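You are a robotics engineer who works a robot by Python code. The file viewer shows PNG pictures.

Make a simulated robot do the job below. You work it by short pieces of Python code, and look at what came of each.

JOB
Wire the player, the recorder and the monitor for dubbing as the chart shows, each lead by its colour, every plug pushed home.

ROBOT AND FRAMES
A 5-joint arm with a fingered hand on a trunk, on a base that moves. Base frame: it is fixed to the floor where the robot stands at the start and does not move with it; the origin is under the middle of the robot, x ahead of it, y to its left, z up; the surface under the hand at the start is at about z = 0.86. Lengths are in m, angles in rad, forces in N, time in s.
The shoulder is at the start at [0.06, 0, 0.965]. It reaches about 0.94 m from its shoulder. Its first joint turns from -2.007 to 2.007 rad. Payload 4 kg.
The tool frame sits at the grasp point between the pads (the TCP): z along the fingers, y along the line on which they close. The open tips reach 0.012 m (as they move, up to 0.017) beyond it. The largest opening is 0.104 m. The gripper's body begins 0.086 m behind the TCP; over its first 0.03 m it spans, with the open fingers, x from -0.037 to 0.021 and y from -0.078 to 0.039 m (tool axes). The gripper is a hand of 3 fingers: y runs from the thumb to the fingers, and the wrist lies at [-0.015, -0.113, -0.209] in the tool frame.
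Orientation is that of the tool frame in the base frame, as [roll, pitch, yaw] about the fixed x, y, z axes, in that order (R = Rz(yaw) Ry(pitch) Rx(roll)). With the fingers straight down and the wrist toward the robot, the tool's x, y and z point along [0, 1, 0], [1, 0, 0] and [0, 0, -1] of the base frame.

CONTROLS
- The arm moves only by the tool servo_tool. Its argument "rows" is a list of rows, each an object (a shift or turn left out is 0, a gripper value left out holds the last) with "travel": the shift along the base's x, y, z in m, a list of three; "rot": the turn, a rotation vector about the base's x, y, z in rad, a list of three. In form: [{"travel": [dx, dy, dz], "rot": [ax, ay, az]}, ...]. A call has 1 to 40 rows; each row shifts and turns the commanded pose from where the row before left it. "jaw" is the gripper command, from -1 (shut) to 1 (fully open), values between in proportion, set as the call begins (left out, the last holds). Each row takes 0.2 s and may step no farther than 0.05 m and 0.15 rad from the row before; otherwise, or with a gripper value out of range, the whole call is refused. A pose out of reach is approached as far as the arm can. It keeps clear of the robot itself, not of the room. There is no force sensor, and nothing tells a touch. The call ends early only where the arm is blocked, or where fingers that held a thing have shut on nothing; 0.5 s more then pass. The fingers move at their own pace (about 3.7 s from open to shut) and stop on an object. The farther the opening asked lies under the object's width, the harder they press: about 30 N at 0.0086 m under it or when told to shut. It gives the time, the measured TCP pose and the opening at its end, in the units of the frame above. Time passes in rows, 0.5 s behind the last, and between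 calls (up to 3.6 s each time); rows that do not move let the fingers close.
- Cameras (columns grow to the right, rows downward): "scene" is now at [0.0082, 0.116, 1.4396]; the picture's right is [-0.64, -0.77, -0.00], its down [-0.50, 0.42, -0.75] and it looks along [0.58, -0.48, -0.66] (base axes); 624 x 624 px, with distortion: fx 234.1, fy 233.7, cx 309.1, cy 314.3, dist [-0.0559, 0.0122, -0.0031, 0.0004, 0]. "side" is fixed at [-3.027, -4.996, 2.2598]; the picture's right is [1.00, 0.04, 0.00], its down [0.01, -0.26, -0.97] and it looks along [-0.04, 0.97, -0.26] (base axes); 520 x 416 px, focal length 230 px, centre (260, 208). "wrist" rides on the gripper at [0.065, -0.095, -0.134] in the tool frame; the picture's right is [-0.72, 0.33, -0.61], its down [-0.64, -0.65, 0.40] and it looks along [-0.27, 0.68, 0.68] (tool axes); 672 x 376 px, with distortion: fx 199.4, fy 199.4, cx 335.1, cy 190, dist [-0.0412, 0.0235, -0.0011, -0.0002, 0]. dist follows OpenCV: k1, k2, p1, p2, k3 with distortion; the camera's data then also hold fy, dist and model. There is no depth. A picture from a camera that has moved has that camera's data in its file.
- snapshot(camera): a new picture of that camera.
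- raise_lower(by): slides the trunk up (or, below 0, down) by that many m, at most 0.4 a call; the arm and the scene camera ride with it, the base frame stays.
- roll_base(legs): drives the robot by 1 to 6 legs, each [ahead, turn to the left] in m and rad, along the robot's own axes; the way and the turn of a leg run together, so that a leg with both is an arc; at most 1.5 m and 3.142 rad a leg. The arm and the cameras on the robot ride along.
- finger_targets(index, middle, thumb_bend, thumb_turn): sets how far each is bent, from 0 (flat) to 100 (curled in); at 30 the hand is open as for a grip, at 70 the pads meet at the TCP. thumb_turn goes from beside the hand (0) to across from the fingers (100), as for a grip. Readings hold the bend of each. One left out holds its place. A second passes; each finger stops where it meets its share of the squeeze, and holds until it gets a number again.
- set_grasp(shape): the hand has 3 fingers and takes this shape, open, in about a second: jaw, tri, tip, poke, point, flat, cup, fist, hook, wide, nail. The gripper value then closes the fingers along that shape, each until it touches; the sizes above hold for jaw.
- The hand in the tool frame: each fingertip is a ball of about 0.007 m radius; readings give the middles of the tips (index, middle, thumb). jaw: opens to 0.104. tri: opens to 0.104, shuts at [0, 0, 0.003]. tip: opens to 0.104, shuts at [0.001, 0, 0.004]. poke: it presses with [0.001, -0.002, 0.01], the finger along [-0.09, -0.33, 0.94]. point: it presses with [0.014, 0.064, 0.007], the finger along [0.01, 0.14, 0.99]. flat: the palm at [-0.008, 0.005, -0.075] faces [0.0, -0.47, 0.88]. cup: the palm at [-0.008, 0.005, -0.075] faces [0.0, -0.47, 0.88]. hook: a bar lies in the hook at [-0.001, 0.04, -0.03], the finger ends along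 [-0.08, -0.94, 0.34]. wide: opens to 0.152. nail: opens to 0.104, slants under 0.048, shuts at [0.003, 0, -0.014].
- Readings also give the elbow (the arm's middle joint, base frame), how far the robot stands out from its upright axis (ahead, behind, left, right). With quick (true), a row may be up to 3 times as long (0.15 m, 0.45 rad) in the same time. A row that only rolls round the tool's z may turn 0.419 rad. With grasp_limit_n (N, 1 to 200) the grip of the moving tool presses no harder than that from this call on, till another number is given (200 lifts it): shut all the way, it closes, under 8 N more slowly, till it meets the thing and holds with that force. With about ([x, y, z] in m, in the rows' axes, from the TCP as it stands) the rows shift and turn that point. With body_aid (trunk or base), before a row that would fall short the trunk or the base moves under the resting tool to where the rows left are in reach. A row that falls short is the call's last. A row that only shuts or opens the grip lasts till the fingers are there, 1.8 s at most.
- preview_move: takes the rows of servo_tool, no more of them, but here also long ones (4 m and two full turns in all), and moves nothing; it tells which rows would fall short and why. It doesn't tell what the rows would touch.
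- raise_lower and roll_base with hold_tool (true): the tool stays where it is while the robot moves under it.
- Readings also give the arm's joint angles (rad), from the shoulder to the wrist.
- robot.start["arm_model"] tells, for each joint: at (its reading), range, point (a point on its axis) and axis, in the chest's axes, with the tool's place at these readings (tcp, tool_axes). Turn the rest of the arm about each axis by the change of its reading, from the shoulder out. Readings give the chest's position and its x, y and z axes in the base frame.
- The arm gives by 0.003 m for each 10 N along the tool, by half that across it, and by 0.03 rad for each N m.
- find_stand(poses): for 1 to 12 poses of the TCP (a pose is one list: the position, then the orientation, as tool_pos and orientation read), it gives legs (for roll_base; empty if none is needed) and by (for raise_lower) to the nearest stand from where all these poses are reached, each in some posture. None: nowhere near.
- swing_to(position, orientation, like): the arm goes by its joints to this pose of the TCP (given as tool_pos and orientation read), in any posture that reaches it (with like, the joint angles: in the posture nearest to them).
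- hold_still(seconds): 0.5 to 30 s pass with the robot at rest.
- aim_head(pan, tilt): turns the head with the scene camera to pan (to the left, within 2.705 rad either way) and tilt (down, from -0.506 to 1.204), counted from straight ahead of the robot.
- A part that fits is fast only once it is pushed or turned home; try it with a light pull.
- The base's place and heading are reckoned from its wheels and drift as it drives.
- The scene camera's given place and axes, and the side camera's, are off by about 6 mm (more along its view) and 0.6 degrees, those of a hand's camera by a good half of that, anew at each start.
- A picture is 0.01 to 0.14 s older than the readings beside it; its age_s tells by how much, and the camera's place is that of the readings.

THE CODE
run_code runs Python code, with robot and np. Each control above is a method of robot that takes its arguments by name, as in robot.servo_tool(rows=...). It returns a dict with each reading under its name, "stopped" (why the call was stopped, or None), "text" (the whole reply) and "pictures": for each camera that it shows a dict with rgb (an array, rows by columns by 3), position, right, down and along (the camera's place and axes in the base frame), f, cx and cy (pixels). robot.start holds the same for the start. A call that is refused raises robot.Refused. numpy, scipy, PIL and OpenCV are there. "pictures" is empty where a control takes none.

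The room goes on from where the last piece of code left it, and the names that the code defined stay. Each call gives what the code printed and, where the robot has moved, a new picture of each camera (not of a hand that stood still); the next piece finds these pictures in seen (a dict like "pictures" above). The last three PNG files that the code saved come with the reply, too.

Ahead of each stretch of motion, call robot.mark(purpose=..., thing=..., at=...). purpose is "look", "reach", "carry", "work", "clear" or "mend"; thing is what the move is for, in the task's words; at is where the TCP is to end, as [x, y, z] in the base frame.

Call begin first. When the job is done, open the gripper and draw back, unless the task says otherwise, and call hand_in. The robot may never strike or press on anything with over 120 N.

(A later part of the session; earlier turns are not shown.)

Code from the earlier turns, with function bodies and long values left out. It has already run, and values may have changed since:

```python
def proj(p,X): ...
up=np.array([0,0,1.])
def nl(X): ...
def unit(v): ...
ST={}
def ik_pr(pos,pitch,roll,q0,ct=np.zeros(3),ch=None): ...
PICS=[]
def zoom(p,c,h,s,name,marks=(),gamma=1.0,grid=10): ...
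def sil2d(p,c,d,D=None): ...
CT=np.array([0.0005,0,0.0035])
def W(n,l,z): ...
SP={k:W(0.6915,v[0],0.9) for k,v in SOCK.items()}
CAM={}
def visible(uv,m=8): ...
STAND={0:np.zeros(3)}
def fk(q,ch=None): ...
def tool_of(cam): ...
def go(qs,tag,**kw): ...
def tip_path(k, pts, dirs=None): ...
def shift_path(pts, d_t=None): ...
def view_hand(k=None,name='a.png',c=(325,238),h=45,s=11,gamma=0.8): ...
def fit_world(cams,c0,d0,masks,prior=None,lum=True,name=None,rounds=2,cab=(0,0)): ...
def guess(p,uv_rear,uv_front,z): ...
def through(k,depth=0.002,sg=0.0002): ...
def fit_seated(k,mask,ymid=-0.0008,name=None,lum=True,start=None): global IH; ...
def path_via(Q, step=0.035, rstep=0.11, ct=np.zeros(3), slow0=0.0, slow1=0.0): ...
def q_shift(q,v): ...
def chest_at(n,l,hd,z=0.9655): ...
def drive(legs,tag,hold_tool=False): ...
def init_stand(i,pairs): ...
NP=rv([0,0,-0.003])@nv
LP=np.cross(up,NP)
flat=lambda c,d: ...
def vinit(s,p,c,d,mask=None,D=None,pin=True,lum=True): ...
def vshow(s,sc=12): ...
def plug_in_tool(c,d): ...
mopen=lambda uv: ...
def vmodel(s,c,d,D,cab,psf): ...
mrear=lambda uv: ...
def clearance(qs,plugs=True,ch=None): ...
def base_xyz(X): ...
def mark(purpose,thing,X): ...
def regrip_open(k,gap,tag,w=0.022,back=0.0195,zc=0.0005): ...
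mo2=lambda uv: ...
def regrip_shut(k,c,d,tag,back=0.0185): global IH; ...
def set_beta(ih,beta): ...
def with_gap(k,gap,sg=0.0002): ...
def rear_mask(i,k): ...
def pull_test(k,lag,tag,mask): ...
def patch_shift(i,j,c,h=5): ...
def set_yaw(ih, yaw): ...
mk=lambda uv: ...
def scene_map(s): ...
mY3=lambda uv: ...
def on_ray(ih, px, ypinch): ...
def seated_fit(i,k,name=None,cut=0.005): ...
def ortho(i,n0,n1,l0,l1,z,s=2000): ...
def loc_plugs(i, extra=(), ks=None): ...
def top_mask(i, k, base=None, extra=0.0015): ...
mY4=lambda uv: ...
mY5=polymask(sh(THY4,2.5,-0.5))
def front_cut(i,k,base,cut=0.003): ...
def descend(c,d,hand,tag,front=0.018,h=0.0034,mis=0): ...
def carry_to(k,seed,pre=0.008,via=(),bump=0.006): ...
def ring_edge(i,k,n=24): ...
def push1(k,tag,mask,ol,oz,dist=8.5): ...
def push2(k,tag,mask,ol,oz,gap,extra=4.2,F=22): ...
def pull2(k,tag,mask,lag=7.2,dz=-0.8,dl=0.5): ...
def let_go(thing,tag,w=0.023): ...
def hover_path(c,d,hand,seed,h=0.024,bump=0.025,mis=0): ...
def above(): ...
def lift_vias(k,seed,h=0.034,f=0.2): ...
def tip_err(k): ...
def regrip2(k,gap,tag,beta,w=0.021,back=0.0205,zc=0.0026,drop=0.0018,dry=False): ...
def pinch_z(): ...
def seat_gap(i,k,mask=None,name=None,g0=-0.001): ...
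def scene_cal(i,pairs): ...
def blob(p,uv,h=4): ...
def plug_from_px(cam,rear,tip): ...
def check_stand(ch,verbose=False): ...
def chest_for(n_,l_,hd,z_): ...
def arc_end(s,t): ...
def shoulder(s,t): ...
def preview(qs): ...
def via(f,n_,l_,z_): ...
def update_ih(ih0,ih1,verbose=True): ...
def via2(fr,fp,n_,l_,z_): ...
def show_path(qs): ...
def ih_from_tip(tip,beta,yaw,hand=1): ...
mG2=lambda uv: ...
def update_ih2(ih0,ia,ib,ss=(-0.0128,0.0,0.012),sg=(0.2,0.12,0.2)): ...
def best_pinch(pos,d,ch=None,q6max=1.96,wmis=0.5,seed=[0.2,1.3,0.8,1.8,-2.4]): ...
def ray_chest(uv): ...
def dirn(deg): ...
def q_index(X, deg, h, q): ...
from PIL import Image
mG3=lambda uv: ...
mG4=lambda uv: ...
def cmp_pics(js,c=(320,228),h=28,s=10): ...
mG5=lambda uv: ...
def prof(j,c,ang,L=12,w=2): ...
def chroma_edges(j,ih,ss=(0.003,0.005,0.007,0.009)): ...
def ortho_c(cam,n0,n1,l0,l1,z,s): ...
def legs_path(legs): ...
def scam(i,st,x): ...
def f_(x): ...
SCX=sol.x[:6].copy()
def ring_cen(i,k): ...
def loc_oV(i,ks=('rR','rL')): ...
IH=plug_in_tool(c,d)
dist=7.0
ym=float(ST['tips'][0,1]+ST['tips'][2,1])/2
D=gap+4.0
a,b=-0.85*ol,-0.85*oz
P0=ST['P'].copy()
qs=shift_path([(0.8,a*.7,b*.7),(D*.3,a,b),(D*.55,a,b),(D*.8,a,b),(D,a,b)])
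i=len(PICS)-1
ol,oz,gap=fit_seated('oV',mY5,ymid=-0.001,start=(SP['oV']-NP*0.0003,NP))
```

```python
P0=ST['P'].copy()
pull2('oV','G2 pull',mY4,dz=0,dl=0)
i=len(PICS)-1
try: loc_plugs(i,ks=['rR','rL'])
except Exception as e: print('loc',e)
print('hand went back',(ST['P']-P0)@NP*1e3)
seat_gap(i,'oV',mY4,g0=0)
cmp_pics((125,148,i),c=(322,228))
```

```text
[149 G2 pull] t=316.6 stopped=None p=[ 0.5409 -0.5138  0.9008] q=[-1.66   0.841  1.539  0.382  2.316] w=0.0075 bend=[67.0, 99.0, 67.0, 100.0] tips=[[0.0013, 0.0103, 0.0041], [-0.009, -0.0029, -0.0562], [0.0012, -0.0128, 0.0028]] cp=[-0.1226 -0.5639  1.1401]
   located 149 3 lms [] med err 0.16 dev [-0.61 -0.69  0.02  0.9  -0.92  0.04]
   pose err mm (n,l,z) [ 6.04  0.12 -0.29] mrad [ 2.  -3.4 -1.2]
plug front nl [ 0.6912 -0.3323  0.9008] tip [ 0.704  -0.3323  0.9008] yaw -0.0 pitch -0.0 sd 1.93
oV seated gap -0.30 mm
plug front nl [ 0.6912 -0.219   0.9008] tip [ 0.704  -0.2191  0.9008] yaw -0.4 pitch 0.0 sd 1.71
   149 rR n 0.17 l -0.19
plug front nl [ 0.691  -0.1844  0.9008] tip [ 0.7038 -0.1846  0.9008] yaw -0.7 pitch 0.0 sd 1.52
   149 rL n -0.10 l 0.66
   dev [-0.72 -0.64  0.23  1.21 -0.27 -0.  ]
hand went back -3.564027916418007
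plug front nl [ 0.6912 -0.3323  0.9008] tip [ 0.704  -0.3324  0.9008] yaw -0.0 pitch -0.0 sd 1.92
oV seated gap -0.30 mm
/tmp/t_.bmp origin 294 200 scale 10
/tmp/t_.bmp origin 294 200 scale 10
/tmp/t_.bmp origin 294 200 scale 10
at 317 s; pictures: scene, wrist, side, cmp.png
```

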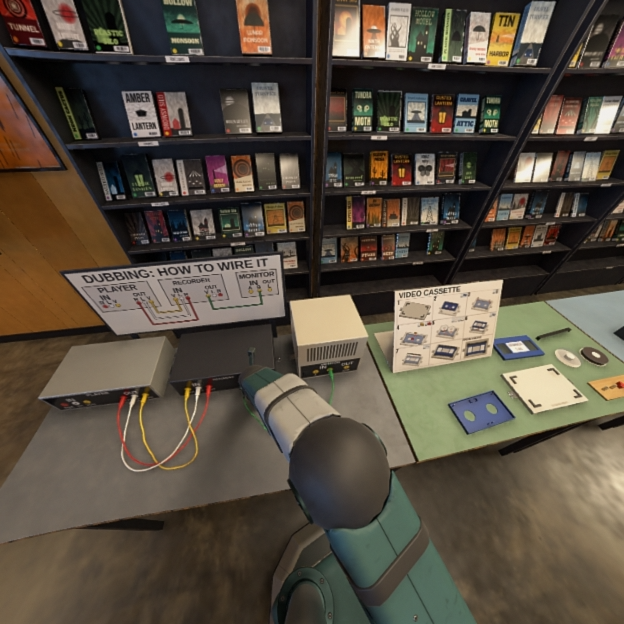

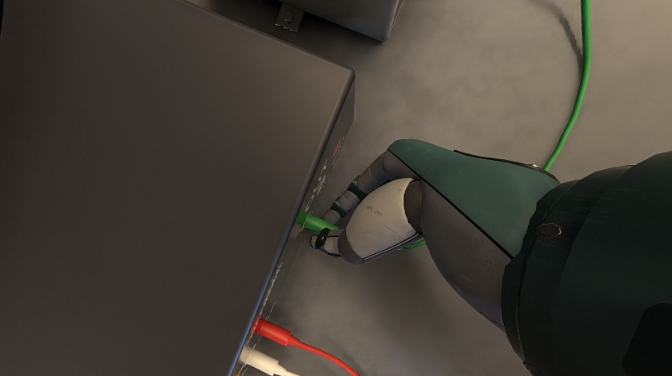

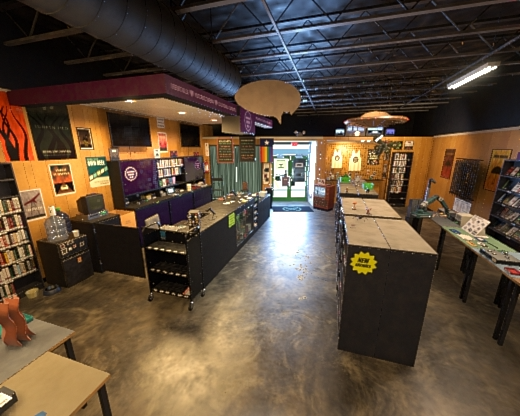

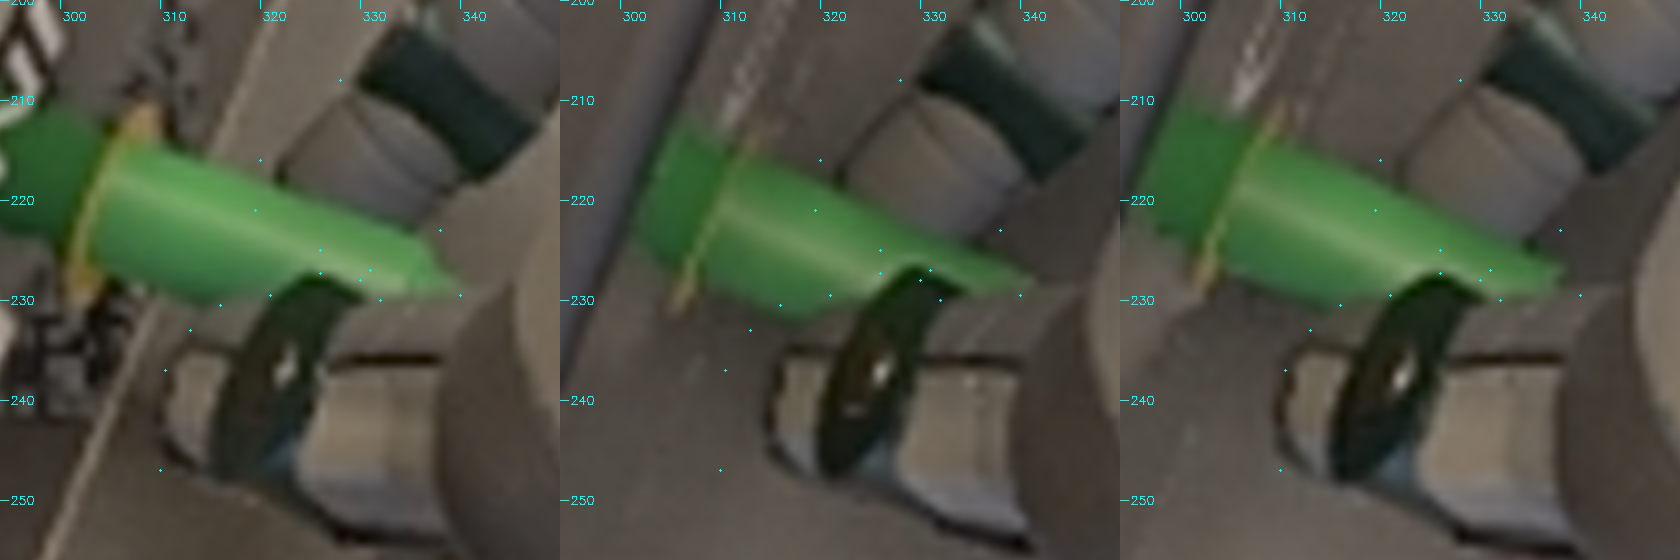

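```python
q0=ST['qc']; z_=ST['RR'][:,2]; print(nl(z_))
q1=q_shift(q0,-z_*0.012); q2=q_shift(q0,-z_*0.03-NP*0.008+up*0.006)
q3,e=ik_pr(W(0.545,-0.385,1.05),q2[1:4].sum(),q2[4],q2); assert e<1e-4
qa_=path_via([q0,q1,q2],step=0.012,slow0=0.3,slow1=0.0)
qb_=path_via([q2,q3],step=0.028,slow0=0.0,slow1=0.5)
qs=qa_+qb_[1:]; clearance(qs)
for q in qs: print(np.round(nl(fk(q)[0])[0],3),np.round(q,2))
pv=preview(qs); assert 'every row is in reach' in pv['text']
mark('clear','green lead',fk(q3)[0])
r=go([q0]*2+qs,'G2 clear',jaw=1,grasp_limit_n=8)
i=len(PICS)-1
Image.fromarray(PICS[i]['w']['rgb']).resize((1344,752),Image.LANCZOS).save('w.png')
zoom(PICS[i]['s'],(200,380),150,4,'b.png',gamma=0.8,grid=50)
```

```text
[[ 0.4257  0.6855 -0.5907]]
clear mm: {'rec': (11, 'i0', 0), 'table': (23, 'i1', 0), 'oV': (-4, 't0', 0)} rows 11
[ 0.67  -0.334  0.901] [-1.66  0.84  1.54  0.38  2.32]
[ 0.667 -0.34   0.906] [-1.65  0.82  1.56  0.38  2.32]
[ 0.663 -0.345  0.911] [-1.65  0.8   1.59  0.37  2.32]
[ 0.657 -0.35   0.917] [-1.65  0.77  1.63  0.37  2.32]
[ 0.649 -0.355  0.925] [-1.64  0.73  1.66  0.36  2.32]
[ 0.635 -0.359  0.943] [-1.65  0.67  1.73  0.37  2.32]
[ 0.62  -0.363  0.961] [-1.65  0.6   1.79  0.38  2.32]
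[ 0.605 -0.368  0.978] [-1.65  0.53  1.85  0.39  2.32]
[ 0.59  -0.372  0.996] [-1.66  0.46  1.9   0.4   2.32]
[ 0.575 -0.376  1.014] [-1.66  0.39  1.94  0.43  2.32]
[ 0.56  -0.381  1.032] [-1.67  0.32  1.99  0.45  2.32]
[ 0.545 -0.385  1.05 ] [-1.67  0.26  2.02  0.48  2.32]
every row is in reach
fingertips at the last pose, as now bent (base frame): [[0.408, -0.531, 1.041], [0.366, -0.55, 1.084], [0.411, -0.517, 1.059]]
[150 G2 clear] t=324.5 stopped=None p=[ 0.4052 -0.5263  1.0511] q=[-1.672  0.253  2.025  0.489  2.316] w=0.0932 bend=[31.0, 93.0, 34.0, 97.0] tips=[[0.0002, 0.0578, 0.0021], [-0.0094, -0.0046, -0.0475], [0.0004, -0.059, 0.0019]] cp=[-0.1227 -0.5638  1.1401]
   located 150 14 lms ['oL', 'oR', 'mA'] med err 0.10 dev [-1.01 -0.18  0.32 -0.7  -2.72 -0.4 ]
   pose err mm (n,l,z) [-0.56  0.15  0.77] mrad [-0.7  1.1  2.5]
b.png origin 50 230 scale 4
at 325 s; pictures: scene, wrist, side, w.png, b.png
```

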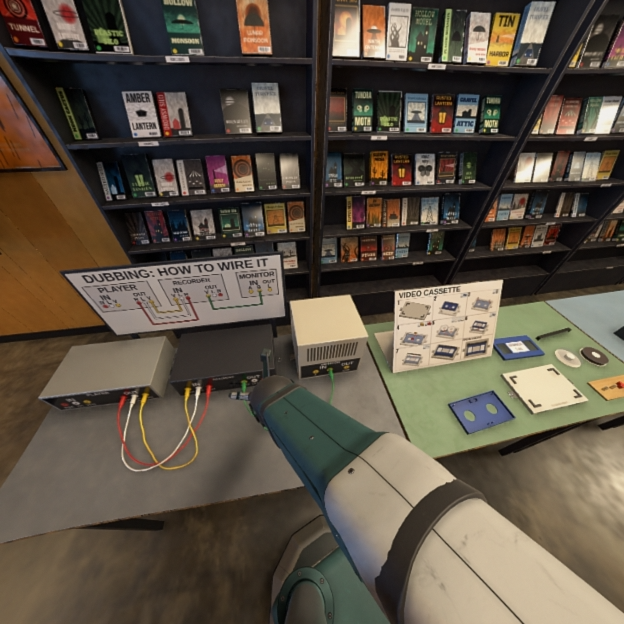

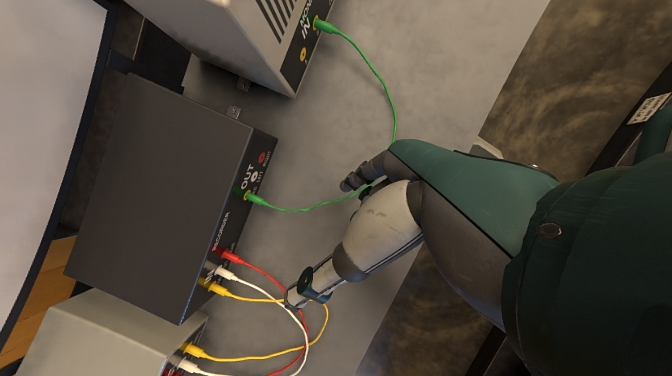

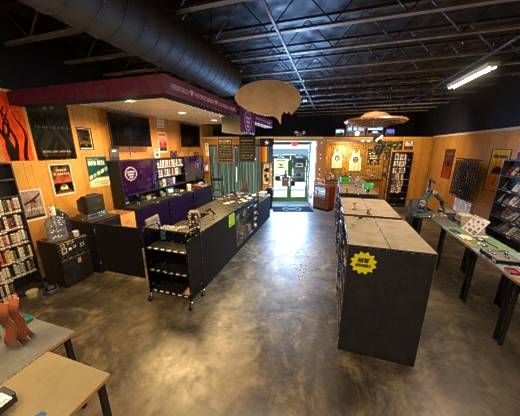

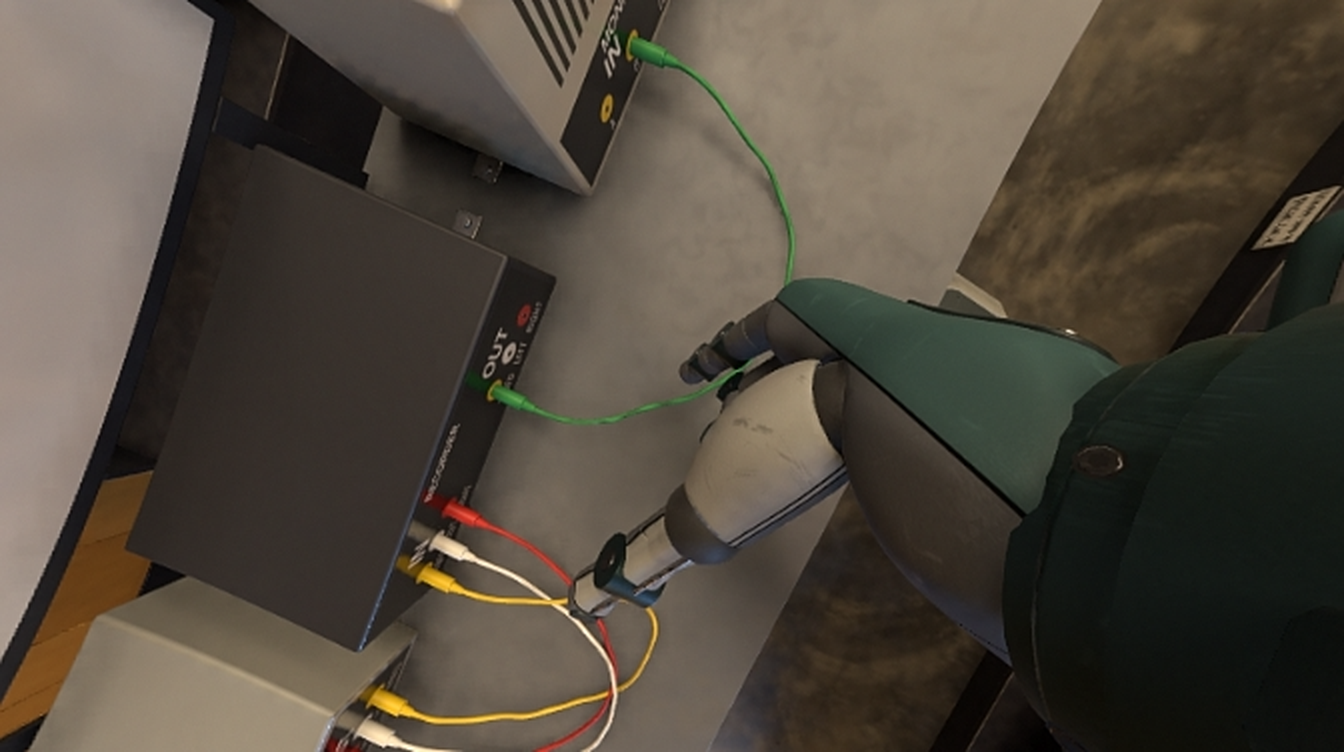

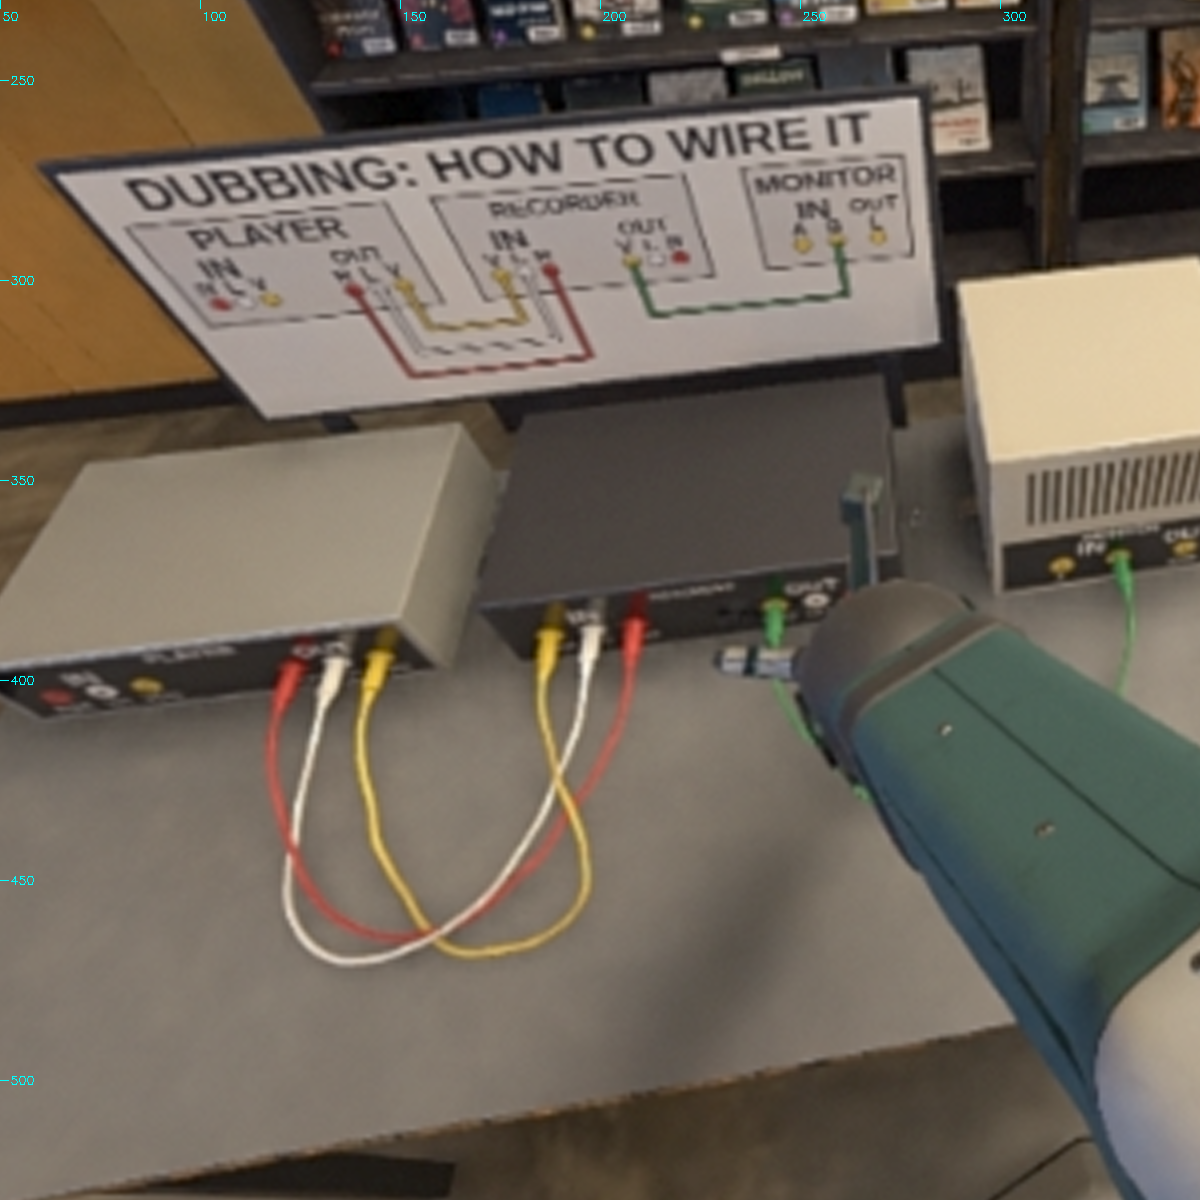

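```python
i=150; ims=[]
for k in ('mB','oV','rR','rL','rV','pV','pL'):
    try: seat_gap(i,k,rear_mask(i,k),g0=0.0008)
    except Exception as e: print(k,'ERR',e)
    u=proj(CAM[i],SP[k]-NP*0.016)[0]; u=np.clip(u,20,[652,356])
    zoom(CAM[i],u,20,10,'/tmp/t_.bmp',marks=sil2d(CAM[i],SP[k],NP)[0][::2],gamma=0.8,grid=100); ims.append(np.array(Image.open('/tmp/t_.bmp').convert('RGB'))[:400,:400])
s=scam(150,STAND[4],SCX); u=proj(s,SP['pL']-NP*0.016)[0]
zoom(s,u,20,10,'/tmp/t_.bmp',marks=np.vstack([sil2d(s,SP[k],NP)[0][::3] for k in ('pR','pL','pV')]),gamma=0.8,grid=100); ims.append(np.array(Image.open('/tmp/t_.bmp').convert('RGB'))[:400,:400])
Image.fromarray(np.vstack([np.hstack(ims[:4]),np.hstack(ims[4:])])).save('all.png')
# last close view of the red plug in the player
cand=[j for j in CAM if j>60 and visible(proj(CAM[j],[SP['pR'],SP['pR']-NP*0.04]),3).all() and np.linalg.norm(CAM[j]['position']-SP['pR'])<0.32]
print(cand)
for j in cand[-2:]: seat_gap(j,'pR',rear_mask(j,'pR'),g0=0.0005)
```

```text
plug front nl [ 0.6904 -0.6243  0.9008] tip [ 0.7032 -0.6243  0.9008] yaw 0.1 pitch -0.0 sd 1.51
mB seated gap -0.06 mm
/tmp/t_.bmp origin 305 6 scale 10
plug front nl [ 0.6907 -0.3323  0.9008] tip [ 0.7035 -0.3323  0.9008] yaw -0.0 pitch -0.0 sd 1.42
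oV seated gap 0.16 mm
/tmp/t_.bmp origin 235 179 scale 10
plug front nl [ 0.6912 -0.2187  0.9008] tip [ 0.704  -0.2187  0.9008] yaw -0.0 pitch -0.0 sd 1.55
rR seated gap -0.18 mm
/tmp/t_.bmp origin 212 237 scale 10
plug front nl [ 0.6907 -0.1846  0.901 ] tip [ 0.7035 -0.1847  0.9009] yaw -0.3 pitch -0.0 sd 2.26
rL seated gap 0.37 mm
/tmp/t_.bmp origin 206 253 scale 10
plug front nl [ 0.6907 -0.1509  0.9008] tip [ 0.7035 -0.1509  0.9008] yaw -0.1 pitch -0.0 sd 1.60
rV seated gap 0.42 mm
/tmp/t_.bmp origin 200 269 scale 10
plug front nl [ 0.6905 -0.0164  0.9011] tip [ 0.7033 -0.0165  0.9011] yaw -0.2 pitch -0.1 sd 1.90
pV seated gap 0.72 mm
/tmp/t_.bmp origin 175 331 scale 10
plug front nl [0.6908 0.0175 0.9012] tip [0.7036 0.0174 0.9012] yaw -0.3 pitch -0.1 sd 2.43
pL seated gap 0.57 mm
/tmp/t_.bmp origin 169 336 scale 10
/tmp/t_.bmp origin 112 380 scale 10
[61, 62, 63, 64, 65, 66, 67, 68, 87, 88, 89, 90, 91, 92, 93, 94, 95, 96, 103, 104, 105, 106, 107, 108, 109, 110, 111]
plug front nl [0.6915 0.0511 0.9008] tip [0.7043 0.0511 0.9008] yaw 0.1 pitch 0.0 sd 1.61
pR seated gap -0.07 mm
plug front nl [0.6917 0.0511 0.9008] tip [0.7045 0.0511 0.9008] yaw 0.1 pitch 0.0 sd 1.65
pR seated gap -0.26 mm
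at 325 s; pictures: all.png
```

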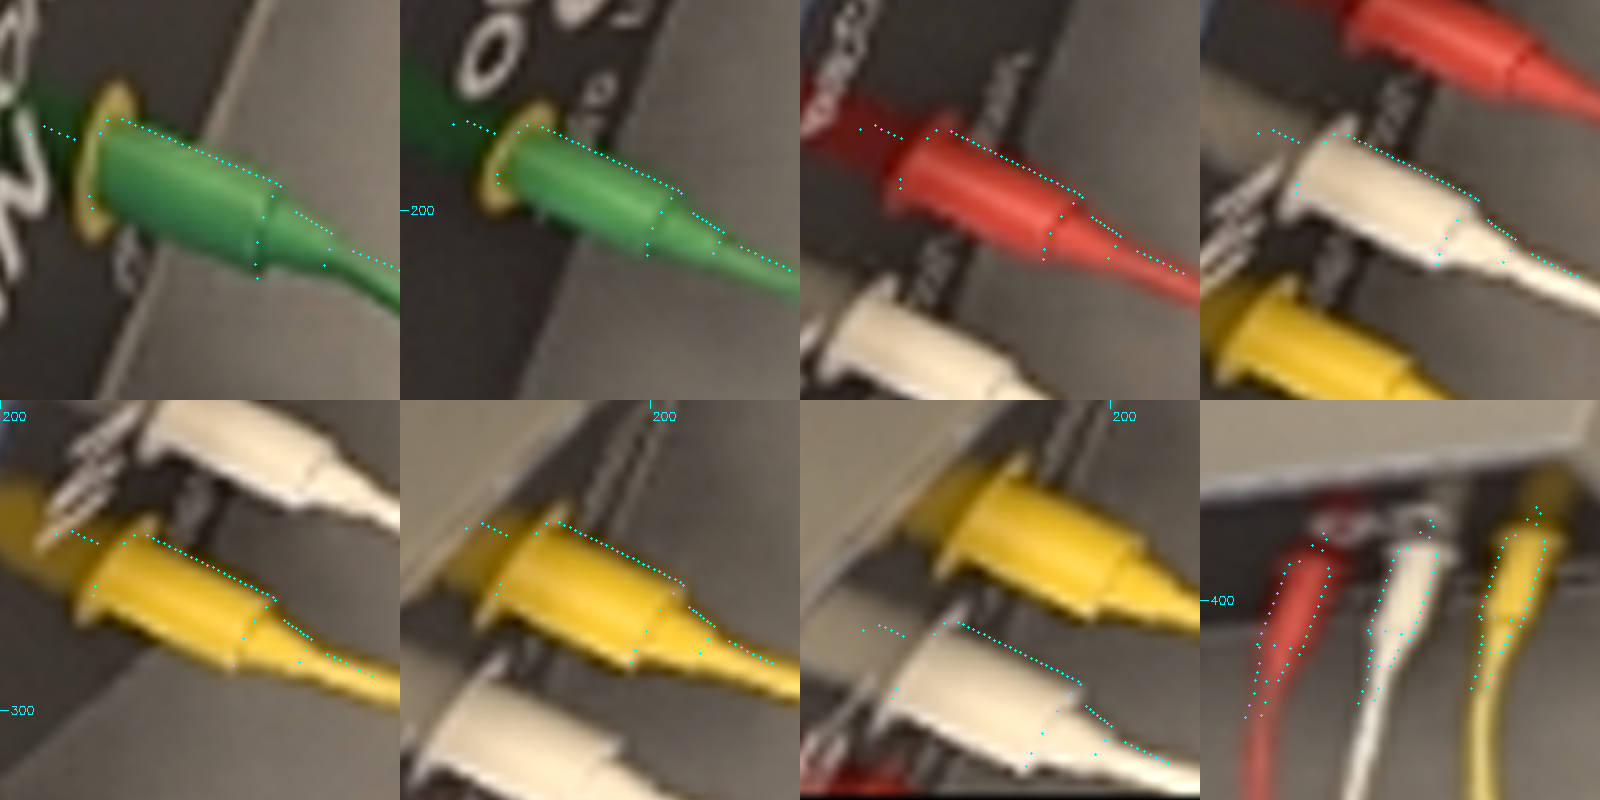

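```python
for j in (110,111,112):
    for k in ('pV','pL','rL')+(('rV',) if j==112 else ()):
        if visible(proj(CAM[j],[SP[k]-NP*0.01,SP[k]-NP*0.036]),2).all():
            print(j,end=' '); seat_gap(j,k,rear_mask(j,k),g0=0.0005)
```

```text
110 plug front nl [0.6914 0.0173 0.9009] tip [0.7042 0.0172 0.9009] yaw 0.0 pitch 0.0 sd 1.72
pL seated gap -0.08 mm
110 plug front nl [ 0.6912 -0.1848  0.9008] tip [ 0.704  -0.1849  0.9008] yaw -0.2 pitch 0.0 sd 1.92
rL seated gap -0.09 mm
111 plug front nl [0.6913 0.0173 0.9009] tip [0.7041 0.0173 0.9009] yaw -0.0 pitch 0.0 sd 1.79
pL seated gap -0.01 mm
111 plug front nl [ 0.6913 -0.1848  0.9008] tip [ 0.7041 -0.1848  0.9008] yaw -0.1 pitch -0.0 sd 2.08
rL seated gap -0.18 mm
112 plug front nl [ 0.6911 -0.1847  0.9008] tip [ 0.7039 -0.1848  0.9008] yaw -0.3 pitch 0.0 sd 2.23
rL seated gap 0.02 mm
at 325 s; pictures: none, as the robot has not moved
```

```python
cand=[j for j in CAM if j>66 and visible(proj(CAM[j],[SP['pV']-NP*0.01,SP['pV']-NP*0.036]),2).all() and np.linalg.norm(CAM[j]['position']-SP['pV'])<0.36]
print(cand)
for j in cand[-4:]:
    print(j,PICS[j]['tag'],end=' '); seat_gap(j,'pV',rear_mask(j,'pV'),g0=0.0005)
```

```text
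[74, 75, 76, 77, 78, 79, 80, 81, 82, 93, 94, 95, 98]
93 W2 push plug front nl [ 0.691  -0.0167  0.9007] tip [ 0.7038 -0.0167  0.9007] yaw 0.2 pitch 0.1 sd 2.13
pV seated gap 0.18 mm
94 W2 home plug front nl [ 0.6912 -0.0167  0.9007] tip [ 0.704  -0.0167  0.9007] yaw 0.2 pitch 0.1 sd 1.99
pV seated gap 0.07 mm
95 W2 pull plug front nl [ 0.6913 -0.0167  0.9006] tip [ 0.7041 -0.0167  0.9007] yaw 0.3 pitch 0.1 sd 2.08
pV seated gap -0.03 mm
98 drive3 plug front nl [ 0.6902 -0.0165  0.9009] tip [ 0.703  -0.0165  0.9009] yaw -0.0 pitch 0.0 sd 1.63
pV seated gap 1.06 mm
at 325 s; pictures: none, as the robot has not moved
```

Request:
hand_in()

```text
Handed in.
```

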